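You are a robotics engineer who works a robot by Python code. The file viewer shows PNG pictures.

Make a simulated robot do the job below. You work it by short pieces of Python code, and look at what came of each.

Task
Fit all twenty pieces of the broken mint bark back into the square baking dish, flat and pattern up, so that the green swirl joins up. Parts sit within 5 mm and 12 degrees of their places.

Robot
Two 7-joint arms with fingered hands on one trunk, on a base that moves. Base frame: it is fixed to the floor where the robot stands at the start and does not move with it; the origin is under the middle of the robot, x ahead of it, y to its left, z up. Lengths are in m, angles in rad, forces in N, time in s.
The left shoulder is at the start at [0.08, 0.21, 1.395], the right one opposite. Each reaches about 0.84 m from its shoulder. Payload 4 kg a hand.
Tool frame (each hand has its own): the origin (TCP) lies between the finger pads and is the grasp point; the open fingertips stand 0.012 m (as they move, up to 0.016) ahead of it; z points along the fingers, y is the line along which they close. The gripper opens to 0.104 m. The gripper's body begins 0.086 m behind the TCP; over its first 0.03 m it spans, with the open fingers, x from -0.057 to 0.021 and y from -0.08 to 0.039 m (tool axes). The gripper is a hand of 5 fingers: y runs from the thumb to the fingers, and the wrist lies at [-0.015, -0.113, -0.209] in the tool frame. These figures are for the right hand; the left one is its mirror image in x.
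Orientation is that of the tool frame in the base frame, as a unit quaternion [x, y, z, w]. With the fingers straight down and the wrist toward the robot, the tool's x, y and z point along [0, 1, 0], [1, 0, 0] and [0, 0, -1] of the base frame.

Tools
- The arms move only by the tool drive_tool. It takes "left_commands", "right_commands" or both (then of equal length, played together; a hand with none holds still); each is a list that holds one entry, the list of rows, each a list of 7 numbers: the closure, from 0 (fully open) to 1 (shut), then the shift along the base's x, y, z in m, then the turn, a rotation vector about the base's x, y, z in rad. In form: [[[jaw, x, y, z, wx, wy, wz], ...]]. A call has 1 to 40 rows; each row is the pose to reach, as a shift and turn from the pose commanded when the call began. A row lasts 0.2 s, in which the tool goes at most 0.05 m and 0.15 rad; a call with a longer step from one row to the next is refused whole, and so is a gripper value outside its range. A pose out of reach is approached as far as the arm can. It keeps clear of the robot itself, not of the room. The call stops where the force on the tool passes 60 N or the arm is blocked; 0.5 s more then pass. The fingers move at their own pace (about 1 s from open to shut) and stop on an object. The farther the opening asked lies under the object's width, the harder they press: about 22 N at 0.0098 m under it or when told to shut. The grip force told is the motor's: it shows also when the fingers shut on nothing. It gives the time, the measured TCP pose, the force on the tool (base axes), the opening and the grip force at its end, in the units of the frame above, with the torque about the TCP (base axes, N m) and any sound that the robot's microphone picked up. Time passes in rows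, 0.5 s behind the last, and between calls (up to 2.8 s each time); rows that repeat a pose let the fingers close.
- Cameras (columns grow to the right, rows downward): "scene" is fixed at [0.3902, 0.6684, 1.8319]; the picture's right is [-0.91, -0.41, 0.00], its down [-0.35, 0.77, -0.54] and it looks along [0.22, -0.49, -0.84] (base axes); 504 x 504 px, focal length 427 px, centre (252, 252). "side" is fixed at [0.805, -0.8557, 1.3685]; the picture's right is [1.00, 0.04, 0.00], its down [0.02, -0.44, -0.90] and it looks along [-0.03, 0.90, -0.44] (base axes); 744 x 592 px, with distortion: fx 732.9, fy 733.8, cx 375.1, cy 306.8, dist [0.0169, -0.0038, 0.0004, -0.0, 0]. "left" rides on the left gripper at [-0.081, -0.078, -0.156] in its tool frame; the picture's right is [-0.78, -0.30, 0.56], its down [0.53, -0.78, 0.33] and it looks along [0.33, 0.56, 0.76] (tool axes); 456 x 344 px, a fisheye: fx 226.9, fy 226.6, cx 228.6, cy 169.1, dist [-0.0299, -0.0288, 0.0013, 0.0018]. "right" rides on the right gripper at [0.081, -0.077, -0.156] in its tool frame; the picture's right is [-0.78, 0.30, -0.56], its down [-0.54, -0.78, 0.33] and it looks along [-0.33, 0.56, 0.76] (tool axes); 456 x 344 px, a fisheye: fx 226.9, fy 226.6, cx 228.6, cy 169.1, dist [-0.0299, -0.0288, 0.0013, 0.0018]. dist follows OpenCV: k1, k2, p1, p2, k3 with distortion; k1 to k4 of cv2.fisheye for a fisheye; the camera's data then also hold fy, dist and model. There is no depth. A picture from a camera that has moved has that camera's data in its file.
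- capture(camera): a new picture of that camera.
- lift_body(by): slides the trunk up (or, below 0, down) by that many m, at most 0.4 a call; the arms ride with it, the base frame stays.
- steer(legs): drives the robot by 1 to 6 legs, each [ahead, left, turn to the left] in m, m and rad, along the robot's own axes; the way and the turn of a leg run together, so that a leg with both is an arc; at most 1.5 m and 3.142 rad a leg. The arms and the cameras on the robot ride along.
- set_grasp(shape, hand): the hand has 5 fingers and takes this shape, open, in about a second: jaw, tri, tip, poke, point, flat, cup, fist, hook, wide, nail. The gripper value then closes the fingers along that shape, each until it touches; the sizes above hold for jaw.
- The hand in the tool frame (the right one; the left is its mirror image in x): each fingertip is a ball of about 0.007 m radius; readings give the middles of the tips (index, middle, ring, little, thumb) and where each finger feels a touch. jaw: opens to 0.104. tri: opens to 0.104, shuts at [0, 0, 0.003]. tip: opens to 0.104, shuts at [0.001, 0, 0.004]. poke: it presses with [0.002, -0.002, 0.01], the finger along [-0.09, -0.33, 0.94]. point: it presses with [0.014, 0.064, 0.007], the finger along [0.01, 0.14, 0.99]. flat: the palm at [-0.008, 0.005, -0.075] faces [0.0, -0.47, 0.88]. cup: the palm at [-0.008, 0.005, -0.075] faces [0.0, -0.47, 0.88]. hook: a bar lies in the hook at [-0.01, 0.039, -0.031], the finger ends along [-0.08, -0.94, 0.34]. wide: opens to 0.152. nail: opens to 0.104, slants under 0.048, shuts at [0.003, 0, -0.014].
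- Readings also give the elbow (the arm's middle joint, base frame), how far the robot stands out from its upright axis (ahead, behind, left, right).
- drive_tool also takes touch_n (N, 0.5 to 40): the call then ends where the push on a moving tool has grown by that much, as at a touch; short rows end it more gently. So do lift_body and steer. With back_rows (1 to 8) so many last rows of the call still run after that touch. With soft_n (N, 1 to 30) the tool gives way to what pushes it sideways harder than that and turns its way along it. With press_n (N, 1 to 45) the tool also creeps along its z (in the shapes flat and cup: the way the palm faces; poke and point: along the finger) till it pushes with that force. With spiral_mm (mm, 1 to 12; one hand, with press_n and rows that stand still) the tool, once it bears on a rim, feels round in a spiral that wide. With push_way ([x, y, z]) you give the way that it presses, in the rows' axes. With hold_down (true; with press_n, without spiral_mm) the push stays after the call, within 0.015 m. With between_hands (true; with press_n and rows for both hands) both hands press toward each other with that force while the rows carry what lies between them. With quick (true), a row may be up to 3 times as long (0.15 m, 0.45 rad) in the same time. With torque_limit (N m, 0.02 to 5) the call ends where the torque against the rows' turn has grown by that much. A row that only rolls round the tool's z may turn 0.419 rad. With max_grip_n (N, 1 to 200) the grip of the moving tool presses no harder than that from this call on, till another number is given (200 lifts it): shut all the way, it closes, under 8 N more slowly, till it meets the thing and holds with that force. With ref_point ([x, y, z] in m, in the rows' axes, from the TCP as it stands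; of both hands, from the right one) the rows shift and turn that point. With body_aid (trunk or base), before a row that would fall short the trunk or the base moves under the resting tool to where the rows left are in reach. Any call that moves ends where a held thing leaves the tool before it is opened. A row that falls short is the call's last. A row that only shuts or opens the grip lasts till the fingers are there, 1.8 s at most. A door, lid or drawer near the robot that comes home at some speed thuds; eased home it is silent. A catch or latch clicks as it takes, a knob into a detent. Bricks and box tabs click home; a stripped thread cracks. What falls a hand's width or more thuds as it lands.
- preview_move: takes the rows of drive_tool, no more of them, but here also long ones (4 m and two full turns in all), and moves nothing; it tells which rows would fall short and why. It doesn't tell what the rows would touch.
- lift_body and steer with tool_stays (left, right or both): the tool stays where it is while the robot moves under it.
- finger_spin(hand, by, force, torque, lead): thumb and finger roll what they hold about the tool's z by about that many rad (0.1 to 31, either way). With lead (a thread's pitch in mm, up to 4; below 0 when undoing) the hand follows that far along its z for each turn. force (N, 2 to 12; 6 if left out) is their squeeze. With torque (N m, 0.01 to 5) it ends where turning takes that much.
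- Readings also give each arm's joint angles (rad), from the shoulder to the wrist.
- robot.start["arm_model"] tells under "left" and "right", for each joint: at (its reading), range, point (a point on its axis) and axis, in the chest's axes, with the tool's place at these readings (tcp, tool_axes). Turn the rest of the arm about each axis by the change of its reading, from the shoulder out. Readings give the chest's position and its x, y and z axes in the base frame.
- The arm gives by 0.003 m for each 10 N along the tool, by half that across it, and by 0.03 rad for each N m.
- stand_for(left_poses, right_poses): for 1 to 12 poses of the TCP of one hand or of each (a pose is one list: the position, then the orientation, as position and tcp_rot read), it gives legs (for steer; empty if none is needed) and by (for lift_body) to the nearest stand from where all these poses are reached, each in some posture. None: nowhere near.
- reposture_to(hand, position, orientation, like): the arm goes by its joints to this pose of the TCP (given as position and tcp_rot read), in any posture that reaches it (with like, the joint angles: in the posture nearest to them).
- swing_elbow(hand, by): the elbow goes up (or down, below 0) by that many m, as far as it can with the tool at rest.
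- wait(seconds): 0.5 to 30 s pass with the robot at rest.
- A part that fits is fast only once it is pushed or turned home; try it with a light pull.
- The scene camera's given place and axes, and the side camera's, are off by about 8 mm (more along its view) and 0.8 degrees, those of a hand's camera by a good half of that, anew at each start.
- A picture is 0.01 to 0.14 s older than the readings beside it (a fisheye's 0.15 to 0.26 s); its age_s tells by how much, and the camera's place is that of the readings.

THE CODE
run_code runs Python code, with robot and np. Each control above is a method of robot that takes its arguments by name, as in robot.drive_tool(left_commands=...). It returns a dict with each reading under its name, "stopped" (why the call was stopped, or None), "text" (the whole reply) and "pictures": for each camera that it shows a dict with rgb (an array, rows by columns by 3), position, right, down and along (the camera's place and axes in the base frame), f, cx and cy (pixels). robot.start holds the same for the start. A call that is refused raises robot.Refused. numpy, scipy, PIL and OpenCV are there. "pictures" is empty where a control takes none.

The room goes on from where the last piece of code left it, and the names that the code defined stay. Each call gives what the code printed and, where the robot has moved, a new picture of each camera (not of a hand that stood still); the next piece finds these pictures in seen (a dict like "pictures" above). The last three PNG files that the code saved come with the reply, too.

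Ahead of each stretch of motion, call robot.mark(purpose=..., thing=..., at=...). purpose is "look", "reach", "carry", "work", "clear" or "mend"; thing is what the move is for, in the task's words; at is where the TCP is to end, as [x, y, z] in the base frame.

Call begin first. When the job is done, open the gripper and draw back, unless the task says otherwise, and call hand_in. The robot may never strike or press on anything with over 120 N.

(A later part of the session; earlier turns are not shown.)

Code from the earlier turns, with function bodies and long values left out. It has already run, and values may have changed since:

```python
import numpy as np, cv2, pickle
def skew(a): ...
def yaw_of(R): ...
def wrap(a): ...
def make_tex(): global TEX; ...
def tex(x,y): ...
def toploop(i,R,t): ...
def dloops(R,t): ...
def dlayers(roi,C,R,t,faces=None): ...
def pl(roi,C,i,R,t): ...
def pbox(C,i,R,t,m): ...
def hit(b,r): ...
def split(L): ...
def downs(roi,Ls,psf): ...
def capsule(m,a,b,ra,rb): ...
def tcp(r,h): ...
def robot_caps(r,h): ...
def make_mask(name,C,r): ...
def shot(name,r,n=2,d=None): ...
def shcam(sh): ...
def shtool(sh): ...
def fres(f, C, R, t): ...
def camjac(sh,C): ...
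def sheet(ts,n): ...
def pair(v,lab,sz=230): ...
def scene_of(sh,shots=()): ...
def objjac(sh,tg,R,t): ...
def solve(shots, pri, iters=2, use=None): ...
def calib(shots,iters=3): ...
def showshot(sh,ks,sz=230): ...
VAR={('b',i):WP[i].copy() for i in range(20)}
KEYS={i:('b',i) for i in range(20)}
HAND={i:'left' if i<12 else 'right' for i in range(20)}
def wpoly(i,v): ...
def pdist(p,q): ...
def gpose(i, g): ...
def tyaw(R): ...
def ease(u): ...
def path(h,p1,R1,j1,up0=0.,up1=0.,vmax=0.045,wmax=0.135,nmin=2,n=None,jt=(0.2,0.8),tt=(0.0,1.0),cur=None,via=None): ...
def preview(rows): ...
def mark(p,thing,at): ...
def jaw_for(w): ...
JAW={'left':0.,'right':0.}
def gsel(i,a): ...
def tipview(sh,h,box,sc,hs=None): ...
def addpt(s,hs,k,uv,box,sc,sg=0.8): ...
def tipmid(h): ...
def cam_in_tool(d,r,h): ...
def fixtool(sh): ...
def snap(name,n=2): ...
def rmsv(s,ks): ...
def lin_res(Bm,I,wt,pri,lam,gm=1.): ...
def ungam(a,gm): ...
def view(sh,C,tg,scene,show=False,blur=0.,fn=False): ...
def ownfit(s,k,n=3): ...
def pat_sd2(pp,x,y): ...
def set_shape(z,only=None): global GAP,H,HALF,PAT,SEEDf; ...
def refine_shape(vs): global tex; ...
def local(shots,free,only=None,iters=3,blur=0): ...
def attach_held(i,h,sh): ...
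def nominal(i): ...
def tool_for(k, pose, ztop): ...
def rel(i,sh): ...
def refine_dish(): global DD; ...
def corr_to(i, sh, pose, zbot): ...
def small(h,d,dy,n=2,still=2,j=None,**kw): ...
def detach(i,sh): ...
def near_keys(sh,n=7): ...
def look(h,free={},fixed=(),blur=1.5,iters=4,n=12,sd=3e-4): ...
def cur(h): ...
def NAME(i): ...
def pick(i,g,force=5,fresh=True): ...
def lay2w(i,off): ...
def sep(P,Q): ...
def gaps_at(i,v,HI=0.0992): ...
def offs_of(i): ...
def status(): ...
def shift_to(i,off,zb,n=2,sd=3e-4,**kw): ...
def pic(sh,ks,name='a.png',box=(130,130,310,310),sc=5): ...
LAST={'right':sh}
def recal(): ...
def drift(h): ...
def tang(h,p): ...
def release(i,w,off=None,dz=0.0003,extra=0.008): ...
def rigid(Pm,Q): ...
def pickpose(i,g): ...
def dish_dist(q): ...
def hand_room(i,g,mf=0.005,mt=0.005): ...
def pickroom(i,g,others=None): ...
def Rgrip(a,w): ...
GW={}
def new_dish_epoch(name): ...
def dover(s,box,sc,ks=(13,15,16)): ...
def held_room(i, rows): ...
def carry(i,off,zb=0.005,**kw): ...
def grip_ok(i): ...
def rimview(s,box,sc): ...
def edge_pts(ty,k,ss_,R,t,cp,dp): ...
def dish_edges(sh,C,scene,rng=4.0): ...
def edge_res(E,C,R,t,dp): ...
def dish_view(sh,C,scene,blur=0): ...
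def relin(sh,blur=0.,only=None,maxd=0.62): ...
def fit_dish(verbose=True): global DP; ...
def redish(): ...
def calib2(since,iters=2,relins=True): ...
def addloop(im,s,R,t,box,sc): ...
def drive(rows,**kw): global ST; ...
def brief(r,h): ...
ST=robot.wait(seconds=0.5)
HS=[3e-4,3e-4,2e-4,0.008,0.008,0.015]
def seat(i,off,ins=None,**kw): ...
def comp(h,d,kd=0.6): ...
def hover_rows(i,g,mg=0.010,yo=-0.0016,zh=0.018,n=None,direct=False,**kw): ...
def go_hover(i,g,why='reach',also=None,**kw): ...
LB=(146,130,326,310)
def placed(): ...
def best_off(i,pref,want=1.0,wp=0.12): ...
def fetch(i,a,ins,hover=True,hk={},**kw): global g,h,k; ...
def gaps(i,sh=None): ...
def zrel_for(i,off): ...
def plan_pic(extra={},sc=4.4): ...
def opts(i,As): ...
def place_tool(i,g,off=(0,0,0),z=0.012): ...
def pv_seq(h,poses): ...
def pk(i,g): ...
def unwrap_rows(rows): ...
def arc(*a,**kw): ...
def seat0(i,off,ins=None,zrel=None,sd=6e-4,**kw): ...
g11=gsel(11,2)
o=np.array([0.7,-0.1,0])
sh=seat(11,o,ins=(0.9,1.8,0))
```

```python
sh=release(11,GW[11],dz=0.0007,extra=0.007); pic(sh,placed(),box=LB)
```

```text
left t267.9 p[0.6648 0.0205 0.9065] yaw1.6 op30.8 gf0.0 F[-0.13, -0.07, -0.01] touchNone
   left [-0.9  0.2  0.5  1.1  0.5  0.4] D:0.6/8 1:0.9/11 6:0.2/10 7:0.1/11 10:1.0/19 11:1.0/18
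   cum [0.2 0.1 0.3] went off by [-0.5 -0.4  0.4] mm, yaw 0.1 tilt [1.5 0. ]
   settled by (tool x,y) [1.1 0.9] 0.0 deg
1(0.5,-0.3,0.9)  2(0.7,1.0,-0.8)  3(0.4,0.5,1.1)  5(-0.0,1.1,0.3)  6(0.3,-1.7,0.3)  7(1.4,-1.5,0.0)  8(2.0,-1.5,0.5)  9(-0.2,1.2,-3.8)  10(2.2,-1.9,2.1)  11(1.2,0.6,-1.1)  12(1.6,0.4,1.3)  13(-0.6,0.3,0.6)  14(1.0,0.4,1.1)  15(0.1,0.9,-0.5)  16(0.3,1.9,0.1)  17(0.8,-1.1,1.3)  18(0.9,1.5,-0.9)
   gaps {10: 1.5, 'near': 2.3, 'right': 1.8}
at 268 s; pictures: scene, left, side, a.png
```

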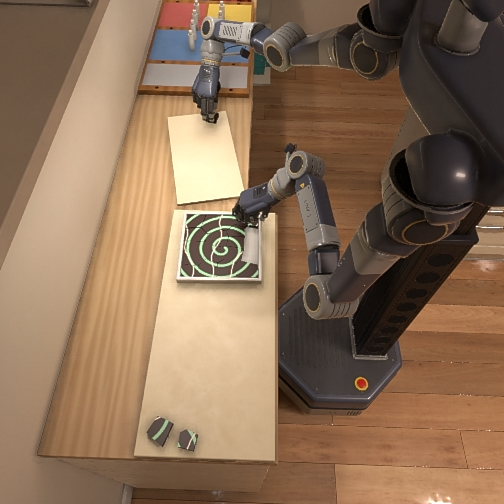

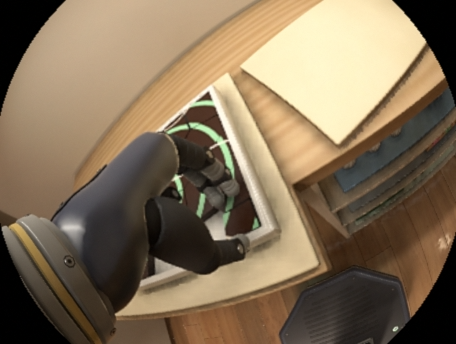

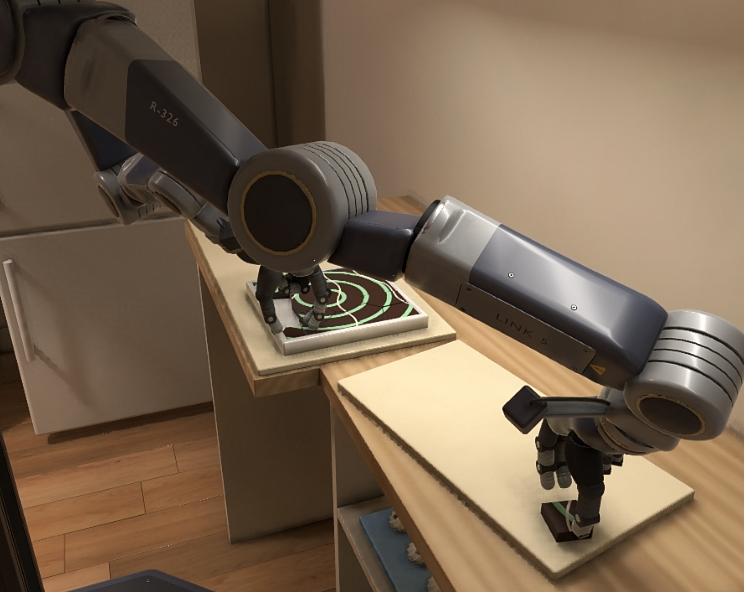

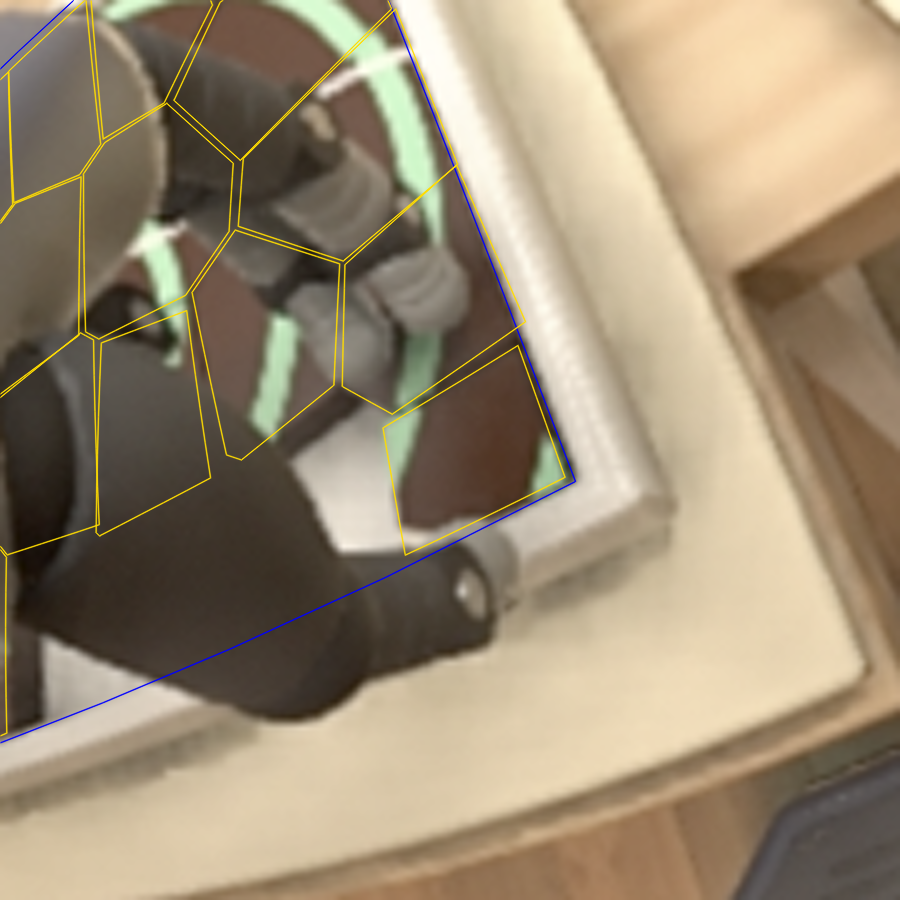

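```python
g4=gsel(4,88); g0=gsel(0,76)
print(pv_seq('left',[pk(4,g4),place_tool(4,g4),pk(0,g0),place_tool(0,g0)])[:400])
print(ST['left_joints'] if 'left_joints' in ST else [k_ for k_ in ST if 'left' in k_])
```

```text
every row is in reach
left fingertips at the last pose, as now bent (base frame): [[0.627, 0.151, 0.902], [0.609, 0.147, 0.903], [0.599, 0.113, 0.961], [0.588, 0.11, 0.968], [0.626, 0.101, 0.902]]
['left_position', 'left_tcp_rot', 'left_contact_force', 'left_mean force', 'left_moment', 'left_opening', 'left_grasp_force', 'left_shape', 'left_fingertips', 'left_joint angles', 'left_elbow', "left joints allow a turn about the tool's z of", 'trunk travel left (down, up)']
at 268 s; pictures: scene, side
```

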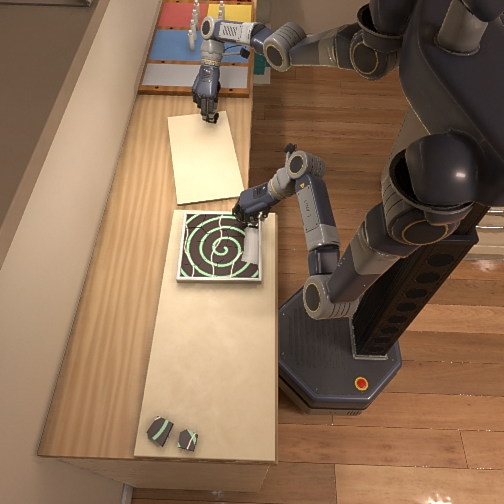

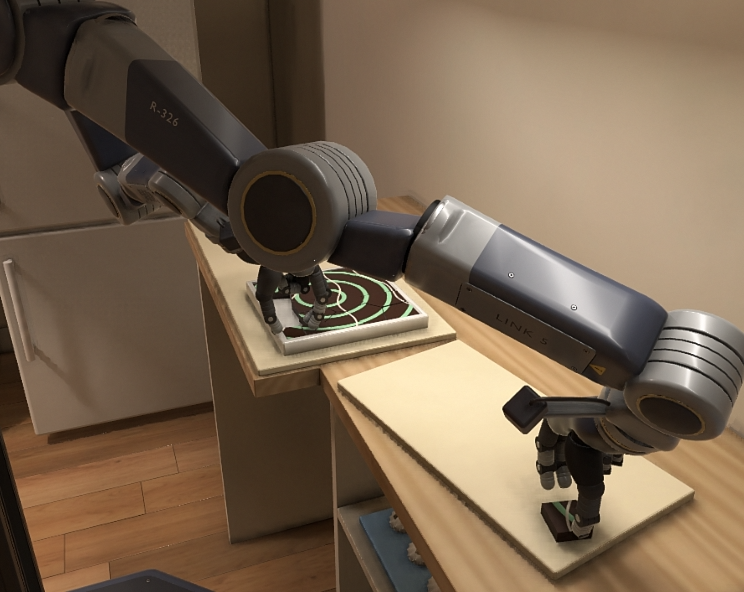

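```python
o=best_off(4,(0.8,2.2),want=2.0)
sh=fetch(4,g4,tuple(o))
```

```text
aim [0.7 2.2 0.1] {8: 2.0, 9: 5.8, 10: 5.3, 11: 2.5, 'near': 2.0}
left t272.7 p[0.5559 0.5843 0.9017] yaw77.1 op39.4 gf0.1 F[-0.13, -0.22, 0.05] touchNone
   left [-0.2 -0.2 -0.1 -1.1  0.6 -1.8] 0:0.6/5 4:0.6/6
   cum [ 1.5  1.1 -1. ] went off by [ 1.5  1.1 -1.5] mm, yaw 0.3 tilt [0.2 1.1]
   pick shift [  0.6  -0.6 -15.4] [ 0.1  0.  -0.4] w 34.1
left t274.9 p[0.5563 0.5829 0.887 ] yaw76.5 op28.8 gf6.0 F[-0.04, 0.21, -0.15] touch[-0.2, -0.1, 0.7]
   left [ 1.4  0.5 -0.1 -0.5  0.5 -1.4] 0:0.6/5 4:0.4/5
   cum [ 0.6  0.1 -0.4] went off by [-0.9 -1.1  0.6] mm, yaw -0.0 tilt [0.1 1.2]
   piece moved [ 0.3  0.2 -2.1]
in hand [0.3 0.  1.7]
   touch under the tips [-0.2 -0.1  0.7]
   rows 18 room on the way 7.5 mm
left t280.0 p[0.6526 0.053  0.9137] yaw90.9 op28.9 gf6.2 F[0.22, -0.11, -0.36] touch[0.5, -0.7, 0.2]
   left [ 1.3 -0.7  0.5  0.8  1.1  0.3] D:1.2/8 1:0.6/10 2:0.4/10 4:0.5/5 5:0.3/8 7:0.6/12 8:1.2/8 9:1.1/8 10:1.3/8 11:1.4/13 12:0.6/9 14:0.5/10 17:0.6/7
   cum [-0.8 -1.5  1.4] went off by [-1.4 -1.8  1.8] mm, yaw -0.2 tilt [0.1 1.6]
piece 4 off (-0.2, 0.3) mm, 0.0 deg; bottom 4.7 mm over the rim; tilt [-0.1 -0.5] in hand [-0.2 -0.1  1.8]
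   gaps {8: 3.2, 9: 5.6, 10: 4.6, 11: 0.1, 'near': 1.2}
1(0.4,-0.0,-0.3)  2(0.6,1.0,0.1)  3(0.4,0.5,1.1)  5(-0.2,1.2,0.6)  6(0.3,-1.7,0.3)  7(1.4,-1.3,0.0)  8(2.0,-1.0,-0.1)  9(0.5,0.3,-1.0)  10(2.3,-1.8,0.1)  11(1.1,1.0,-1.9)  12(1.4,0.5,1.3)  13(-0.6,0.3,0.6)  14(1.1,0.5,1.1)  15(0.1,0.9,-0.5)  16(0.3,1.9,0.1)  17(0.5,-1.0,1.7)  18(0.9,1.5,-0.9)
at 280 s; pictures: scene, left, side, a.png
```

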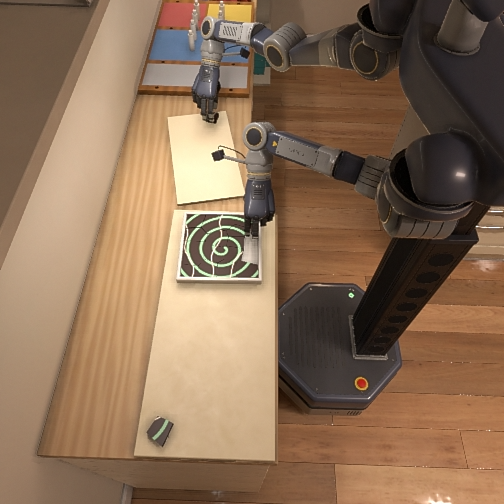

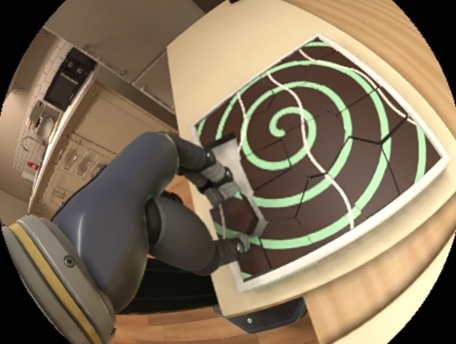

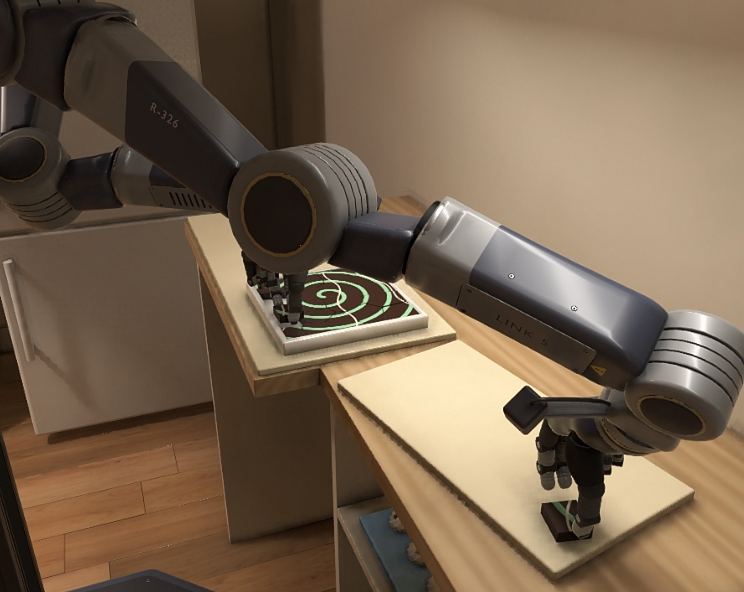

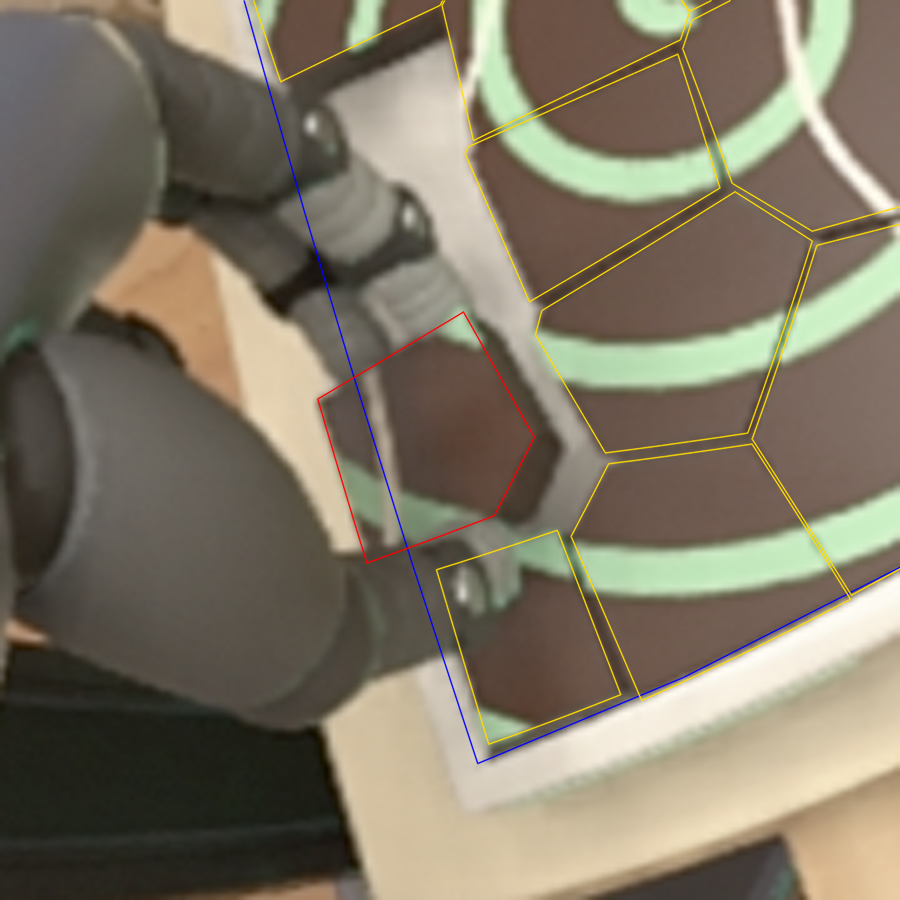

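```python
gaps(11)
o=np.array([1.0,-0.5,0]); print({j:round(float(s)*1e3,1) for j,s in gaps_at(4,lay2w(4,o),0.0994).items()})
sh=seat(4,o,ins=(0.8,1.9,0)); pic(sh,placed(),box=LB)
```

```text
gaps {10: 1.9, 'near': 2.0, 'right': 2.0}
{8: 2.2, 9: 6.5, 10: 3.1, 11: -0.7, 'near': 2.3}
   release height 10.2
left t281.9 p[0.6542 0.054  0.9044] yaw90.9 op29.3 gf5.7 F[-0.22, 0.61, 4.07] touch[0.2, 0.2, 3.1]
   mean F [-0.22, 0.61, 4.07]
   left [ 1.3 -0.7  0.2  2.2 -1.2  0.1] D:1.0/8 1:0.5/9 2:0.4/11 4:0.9/9 5:0.3/8 7:0.5/13 8:0.3/10 9:0.2/7 10:1.5/9 11:0.7/15 12:0.6/10 14:0.5/11 17:0.4/7
   cum [0.2 0.6 2.1] went off by [0.9 2.1 0.8] mm, yaw 0.1 tilt [0.4 1.4]
piece 4 off (2.0, 1.3) mm, 0.2 deg; bottom -2.6 mm over the rim; tilt [-0.1 -0.2] | tool over rim (read) 10.7 (cam) 11.0 in hand [-0.5  0.3  1.8]
   gaps {8: 1.5, 9: 4.4, 10: 3.9, 11: 1.2, 'near': 3.4}
1(0.3,0.3,-0.5)  2(0.5,1.1,-0.1)  3(0.4,0.5,1.1)  5(-0.2,1.3,0.5)  6(0.3,-1.7,0.3)  7(1.4,-0.9,0.1)  8(2.9,-1.1,1.6)  9(0.7,0.2,-0.8)  10(2.6,-1.6,-0.4)  11(0.9,1.2,-1.2)  12(1.3,0.8,1.2)  13(-0.6,0.3,0.6)  14(1.1,0.7,1.0)  15(0.1,0.9,-0.5)  16(0.3,1.9,0.1)  17(0.4,-0.8,1.4)  18(0.9,1.5,-0.9)
at 282 s; pictures: scene, left, side, a.png
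```

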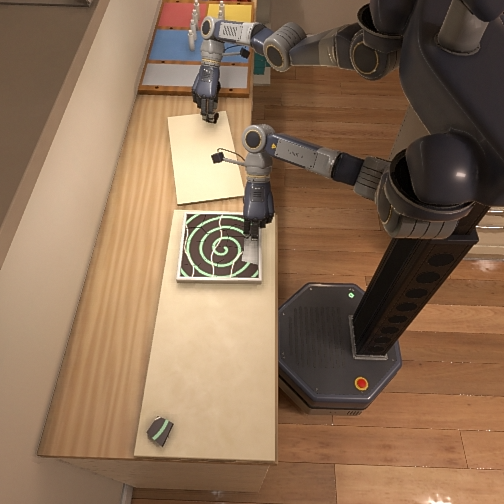

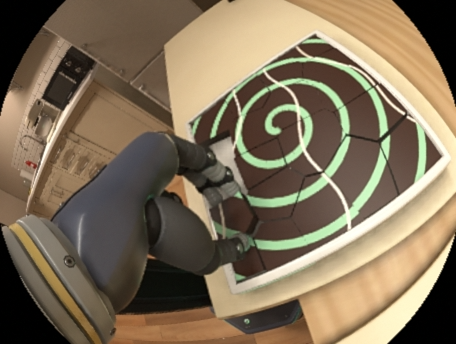

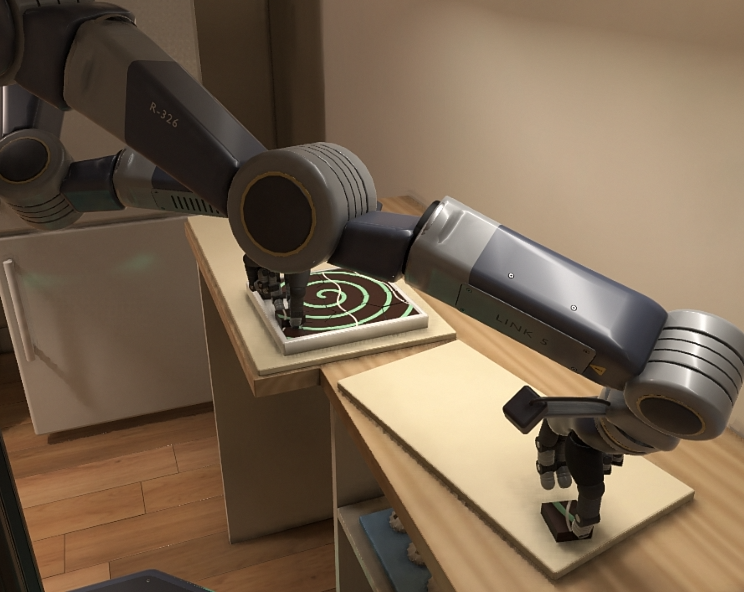

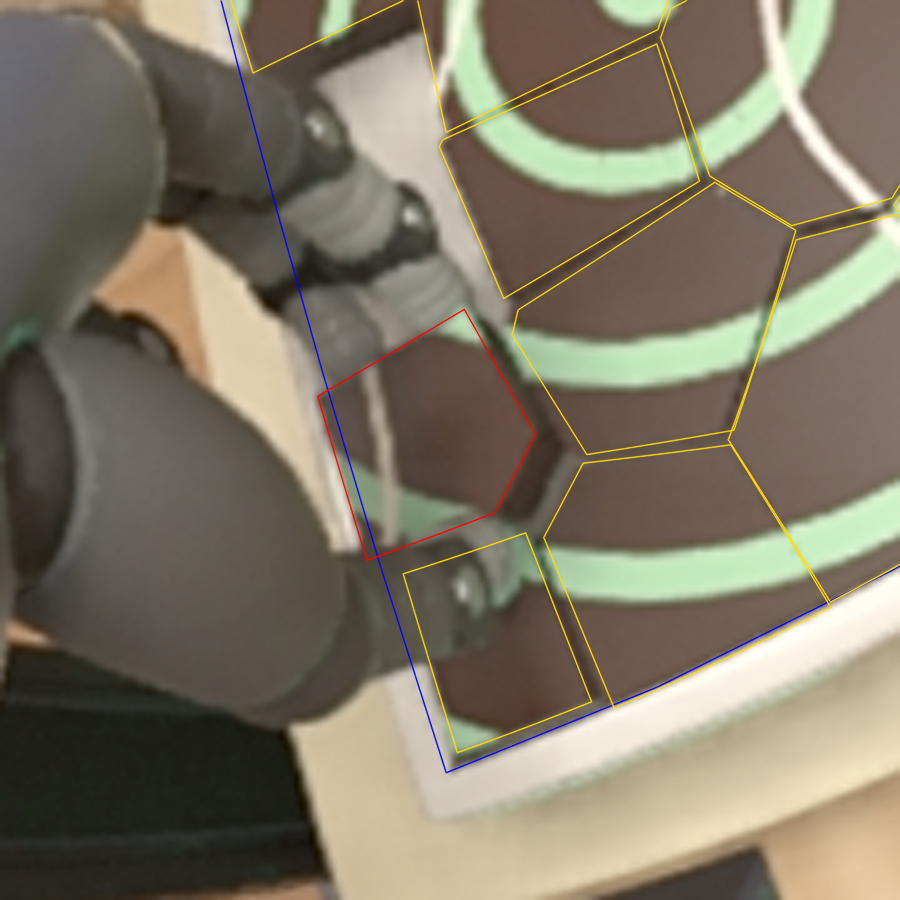

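```python
def nudge(i,off,dz=0.0):
    h=HAND[i]; k=KEYS[i]; sh=LAST[h]; d,dy=corr_to(i,sh,lay2w(i,off),0); dc=comp(h,d*[1,1,0],0)
    mark('carry',NAME(i),shtool(sh)[1]+d*[1,1,0]+[0,0,dz])
    rows=[[float(v) for v in (JAW[h],dc[0]*f,dc[1]*f,dz*fz,0,0,dy*f)] for f,fz in ((0.15,0.8),(0.6,1),(1,1),(1,1),(1,1))]
    r=drive({h:rows}); print('   mean F',r.get(h+'_mean force'))
    ss,sg=look(h,{k:HS},blur=1.0,sd=6e-4); print(rel(i,ss[0]),'| tool over rim (read) %.1f (cam) %.1f'%((ss[0]['read'][1][2]-VAR['D'][3])*1e3,(shtool(ss[0])[1][2]-VAR['D'][3])*1e3),'in hand',(VAR[k][:3]*1e3).round(1)); gaps(i,ss[0]); status(); return ss[0]
sh=nudge(4,(1.2,-0.3,0),dz=0.0008); pic(sh,placed(),box=LB)
```

```text
left t283.1 p[0.6541 0.0503 0.9051] yaw91.0 op29.4 gf5.7 F[0.04, 0.64, 1.63] touch[-0.7, -0.2, 2.0]
   mean F [0.04, 0.64, 1.63]
   left [-0.1  0.1  1.   5.8  0.2  0.3] D:1.1/8 1:0.6/8 2:0.3/9 4:1.1/9 5:0.2/8 7:0.3/7 8:0.3/5 9:0.3/8 10:0.3/6 11:0.7/12 12:0.5/10 14:0.5/10 17:0.5/8
   cum [0.3 0.4 0.9] went off by [ 0.3 -0.1 -1.1] mm, yaw 0.2 tilt [0.3 1.6]
piece 4 off (1.1, -0.9) mm, -0.8 deg; bottom -2.9 mm over the rim; tilt [ 0.7 -0.3] | tool over rim (read) 11.4 (cam) 10.7 in hand [-0.6  0.3  1.8]
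   gaps {8: 2.1, 9: 6.6, 10: 2.5, 11: -0.7, 'near': 2.2}
1(0.5,0.2,-0.4)  2(0.8,1.1,0.3)  3(0.4,0.5,1.1)  5(-0.1,1.3,0.7)  6(0.3,-1.7,0.3)  7(1.6,-0.8,-0.3)  8(2.1,-0.6,0.3)  9(1.1,0.1,-0.3)  10(2.5,-1.3,0.3)  11(1.0,1.1,-0.2)  12(1.6,0.8,1.3)  13(-0.6,0.3,0.6)  14(1.4,0.7,1.4)  15(0.1,0.9,-0.5)  16(0.3,1.9,0.1)  17(0.6,-0.7,1.4)  18(0.9,1.5,-0.9)
at 283 s; pictures: scene, side, a.png
```

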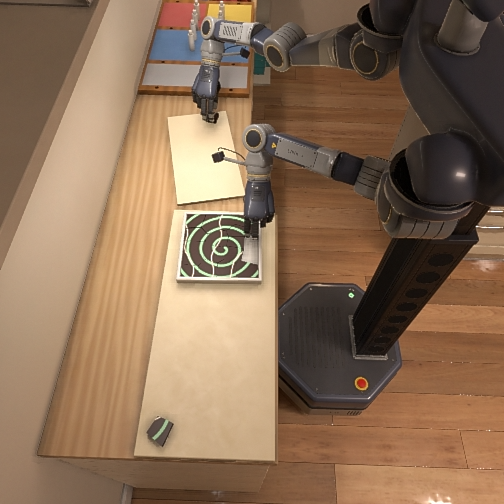

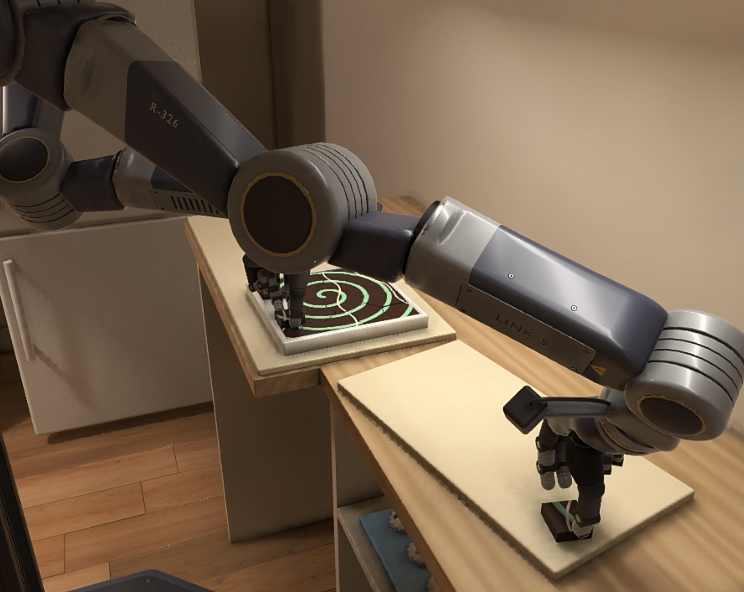

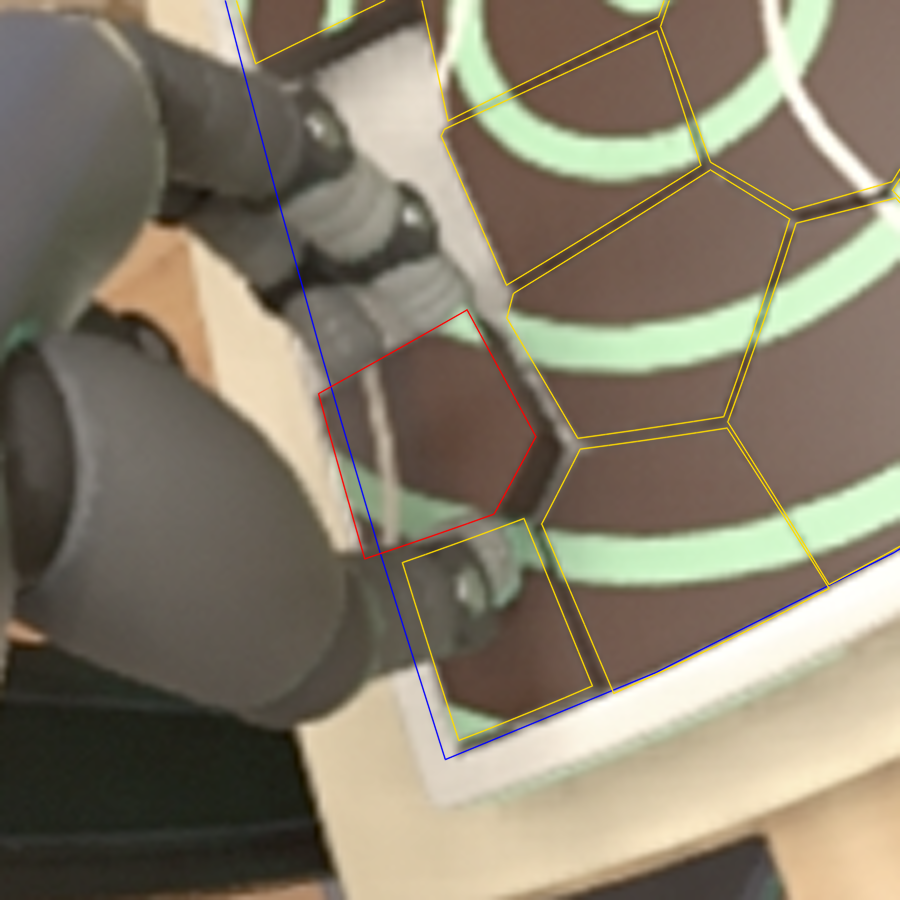

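```python
sh=nudge(4,(1.1,0.1,-0.3),dz=0.0002); pic(sh,placed(),box=LB)
```

```text
left t284.2 p[0.6556 0.0532 0.9041] yaw91.4 op29.8 gf5.6 F[0.04, 0.22, 0.01] touch[0.1, -1.0, -0.3]
   mean F [0.04, 0.22, 0.01]
   left [ 0.2  0.6  1.4  4.1 -0.7 -0.4] D:1.0/8 1:0.5/7 2:0.2/9 4:0.8/8 5:0.2/7 7:0.2/7 8:0.3/5 9:0.1/7 10:0.6/5 11:0.4/11 12:0.5/10 14:0.5/10 17:0.4/8
   cum [ 0.6 -0.3  0.9] went off by [ 0.4 -0.7  0.1] mm, yaw -0.1 tilt [0.2 1.6]
piece 4 off (2.3, 0.4) mm, 1.0 deg; bottom -2.5 mm over the rim; tilt [ 0.8 -0.3] | tool over rim (read) 10.4 (cam) 11.0 in hand [-0.2  0.1  1.8]
   gaps {8: 1.0, 9: 5.0, 10: 3.0, 11: 1.1, 'near': 3.2}
1(0.6,0.4,-0.3)  2(0.9,1.2,0.3)  3(0.4,0.5,1.1)  5(0.0,1.3,0.6)  6(0.3,-1.7,0.3)  7(1.7,-0.7,-0.1)  8(2.2,-0.5,0.1)  9(1.2,0.2,-0.4)  10(2.6,-1.3,0.4)  11(0.8,0.7,1.1)  12(1.8,0.9,1.2)  13(-0.6,0.3,0.6)  14(1.5,0.8,1.4)  15(0.1,0.9,-0.5)  16(0.3,1.9,0.1)  17(0.7,-0.7,1.4)  18(0.9,1.5,-0.9)
at 284 s; pictures: scene, side, a.png
```

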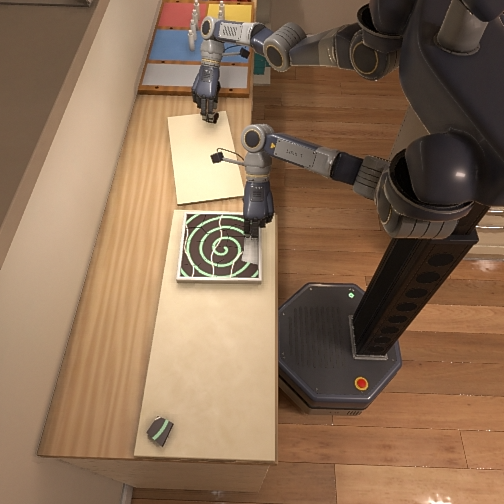

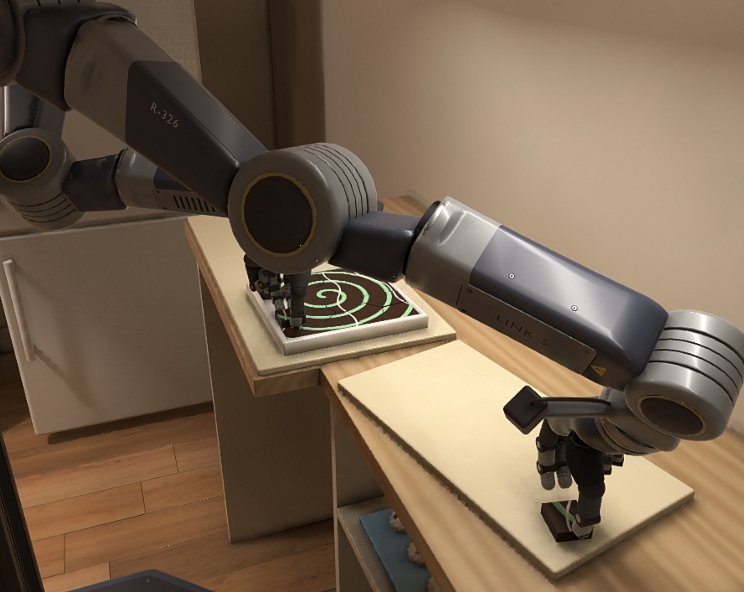

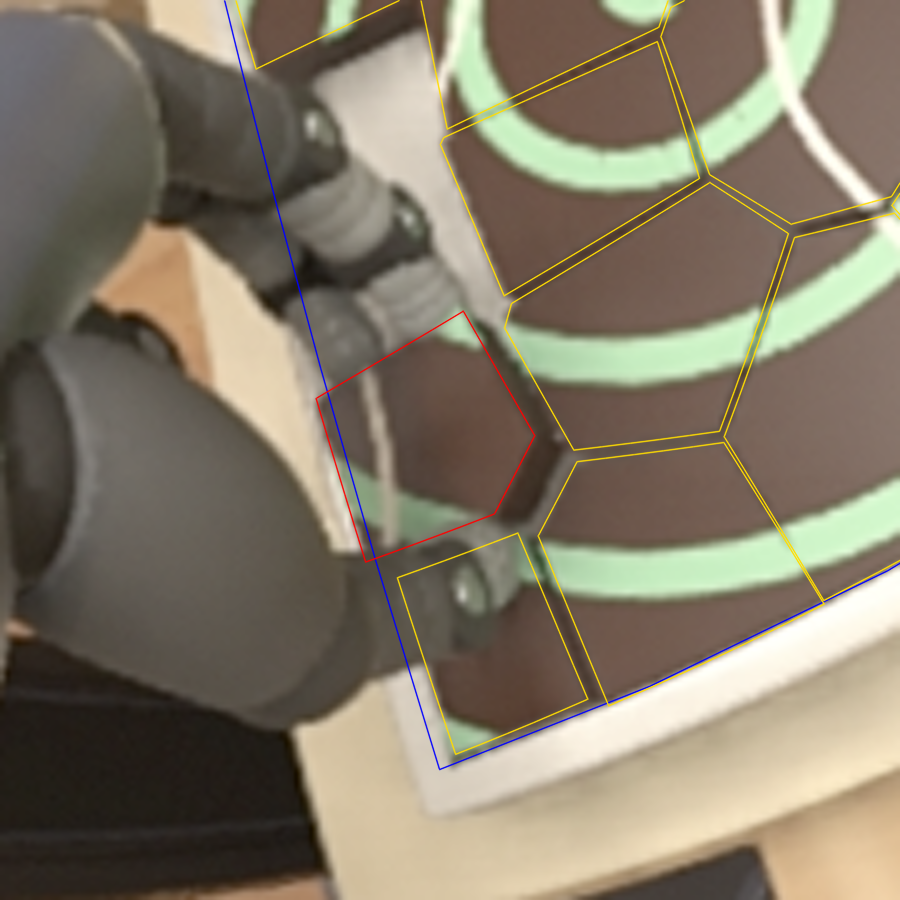

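```python
sh=release(4,GW[4],dz=0.0001); pic(sh,placed(),box=LB); plan_pic()
```

```text
left t286.1 p[0.6555 0.0529 0.9041] yaw91.3 op41.9 gf0.0 F[-0.16, 0.18, 0.17] touchNone
   left [ 0.3  0.7  1.4  4.  -0.7  0.1] D:1.0/8 1:0.6/7 2:0.2/9 4:0.8/10 5:0.2/7 7:0.4/7 8:0.8/6 9:0.1/7 10:0.7/7 11:0.8/12 12:0.5/10 14:0.5/9 17:0.4/7
   cum [ 0.5 -0.4  0.8] went off by [-0.1 -0.2  0. ] mm, yaw 0.0 tilt [0.2 1.6]
   settled by (tool x,y) [ 0.9 -0. ] -3.4 deg
1(0.7,0.4,-0.3)  2(0.9,1.2,0.3)  3(0.4,0.5,1.1)  4(1.3,0.2,-2.4)  5(0.0,1.3,0.6)  6(0.3,-1.7,0.3)  7(1.7,-0.6,-0.2)  8(2.1,-0.4,-0.5)  9(1.3,0.1,-0.3)  10(2.7,-1.3,0.0)  11(1.2,0.5,0.5)  12(1.8,0.9,1.2)  13(-0.6,0.3,0.6)  14(1.5,0.9,1.3)  15(0.1,0.9,-0.5)  16(0.3,1.9,0.1)  17(0.7,-0.8,1.6)  18(0.9,1.5,-0.9)
   gaps {8: 1.6, 9: 6.2, 10: 3.0, 11: 0.5, 'near': 2.1}
at 286 s; pictures: scene, left, side, a.png, plan.png
```

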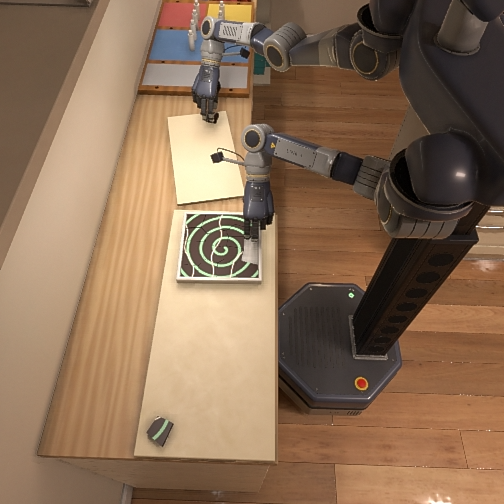

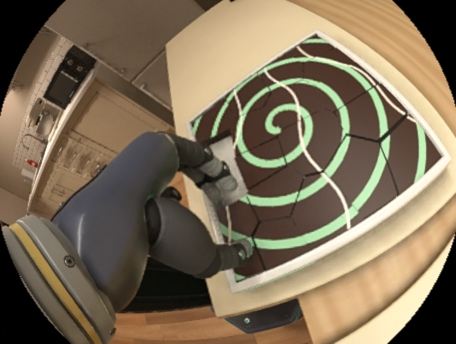

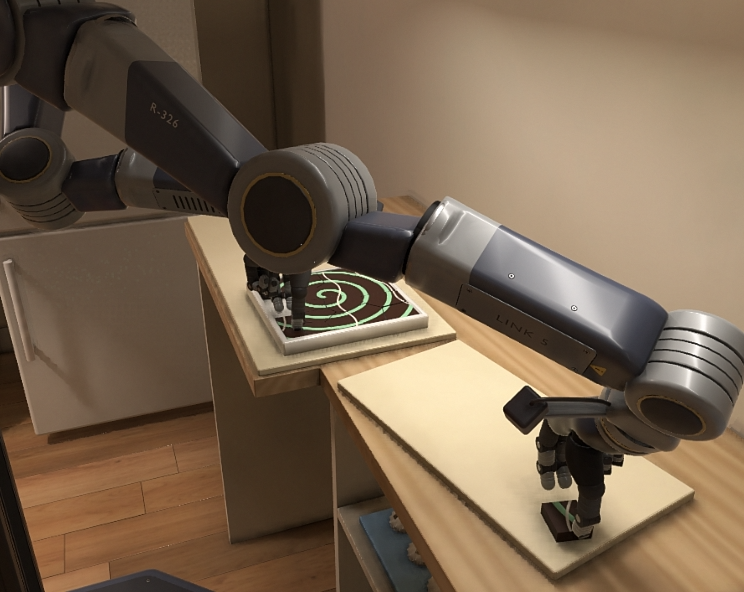

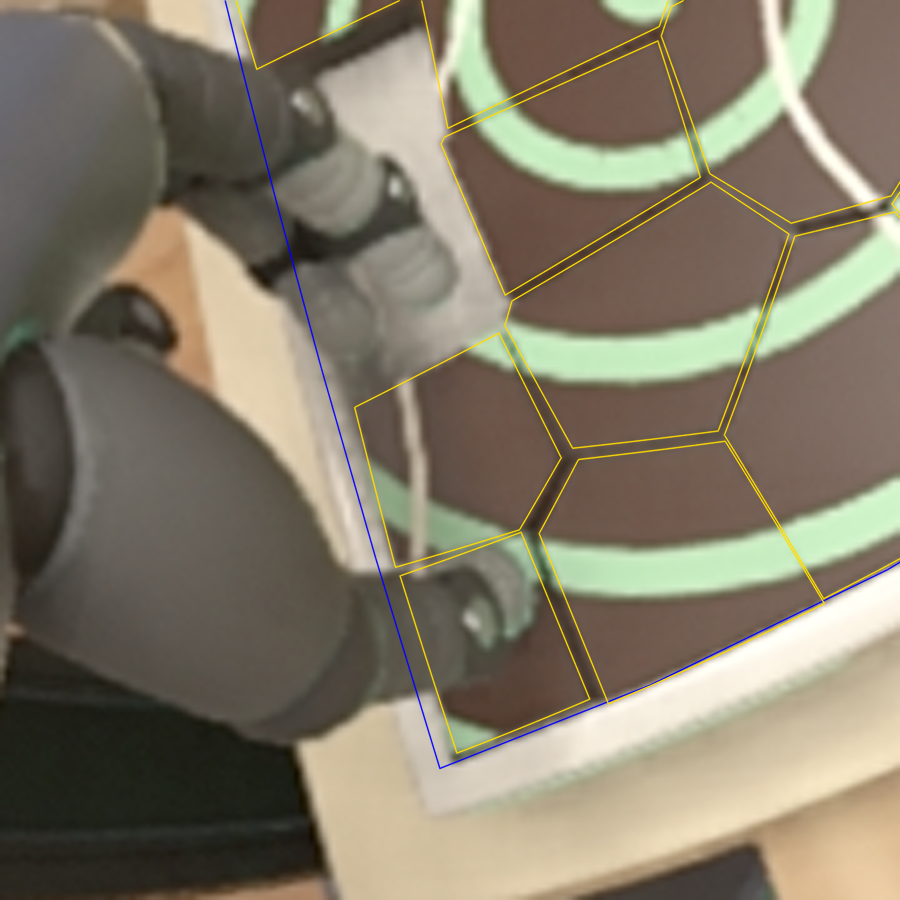

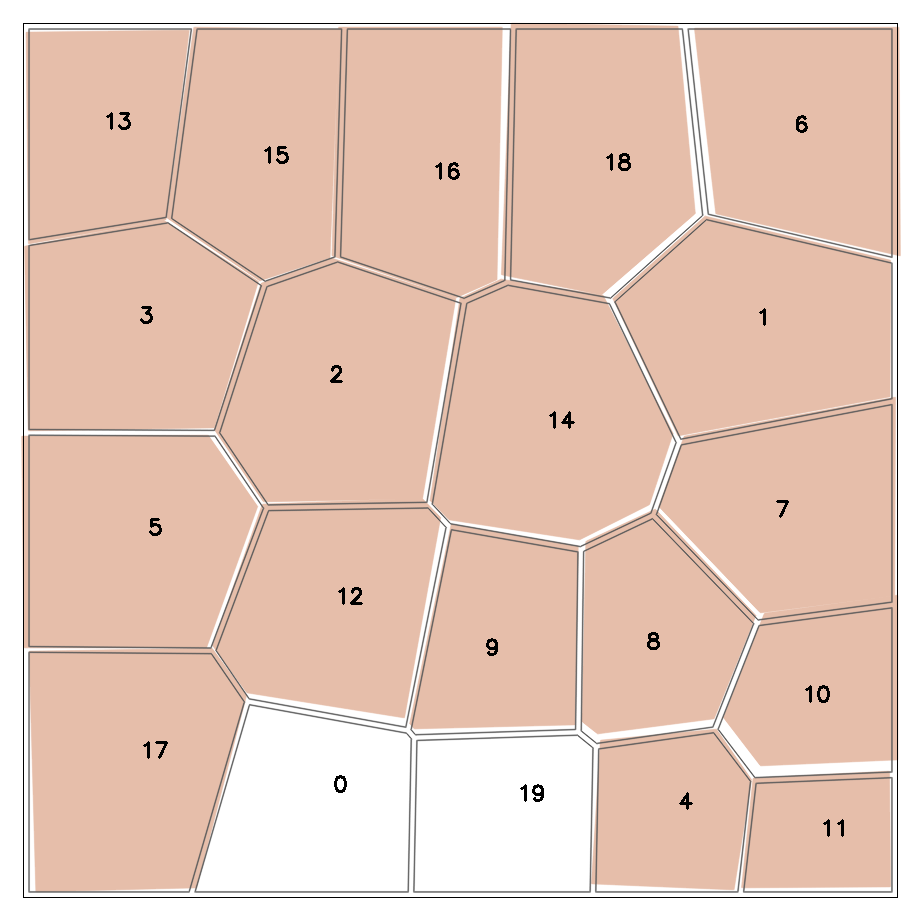

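```python
o=best_off(0,(0.8,-2.8),want=2.0)
sh=fetch(0,g0,tuple(o))
```

```text
aim [-0.1 -1.9 -0. ] {9: 1.1, 12: 2.5, 17: 1.9, 'near': 1.2}
left t290.0 p[0.6152 0.5915 0.899 ] yaw55.5 op50.8 gf0.0 F[0.15, 0.26, -0.32] touchNone
   left [-0.7 -0.5  0.3 -0.6  0.3 -0.1] 0:0.6/5
   cum [-0.4  2.5 -1.7] went off by [-0.8  3.2 -2.7] mm, yaw -0.1 tilt [0.3 1. ]
   pick shift [  2.8  -1.8 -14.7] [ 0.  -0.2  0.5] w 43.4
left t292.6 p[0.6188 0.5892 0.8863] yaw56.2 op39.8 gf6.4 F[0.03, 0.1, -0.16] touch[-0.2, -1.2, 0.5]
   left [ 0.  -0.   0.  -0.1  0.   0. ] 0:0.1/5
   cum [ 0.6  0.7 -0. ] went off by [ 1.1 -1.6  1.7] mm, yaw 0.1 tilt [0.7 1.1]
   piece moved [-0.8  0.7 -1.5]
in hand [ 3.  -0.2  2.3]
   touch under the tips [-0.2 -1.2  0.5]
   rows 16 room on the way 8.0 mm
left t296.4 p[0.6238 0.1242 0.9107] yaw78.3 op39.3 gf6.9 F[-0.06, -0.31, -0.42] touch[0.8, -0.5, 0.2]
   left [ 0.5  0.6  2.1  2.5 -2.9  1.2] D:1.1/8 0:0.3/6 2:0.3/9 3:0.5/7 4:0.8/11 5:0.1/7 8:1.2/5 9:0.2/7 10:0.6/7 11:1.3/11 12:0.9/9 14:0.7/10 17:0.5/5
   cum [-1.2  0.  -0.4] went off by [-1.8 -0.7 -0.1] mm, yaw -0.1 tilt [0.6 1.2]
piece 0 off (-1.9, -2.9) mm, -0.5 deg; bottom 2.7 mm over the rim; tilt [-0.5  0.1] in hand [ 2.9 -0.5  2.4]
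   gaps {9: 2.6, 12: 3.8, 17: 3.7, 'near': -0.6}
1(0.7,0.4,-0.3)  2(0.8,1.1,0.3)  3(0.2,0.6,1.1)  4(1.2,0.3,-1.9)  5(0.0,1.1,0.5)  6(0.3,-1.7,0.3)  7(1.7,-0.6,-0.2)  8(2.0,-0.4,0.5)  9(1.2,0.1,-0.4)  10(2.6,-1.3,0.5)  11(1.1,0.5,-0.2)  12(1.8,0.8,1.1)  13(-0.6,0.3,0.6)  14(1.4,0.9,1.4)  15(0.1,0.9,-0.5)  16(0.3,1.9,0.1)  17(1.1,-0.7,0.9)  18(0.9,1.5,-0.9)
at 296 s; pictures: scene, left, side, a.png
```

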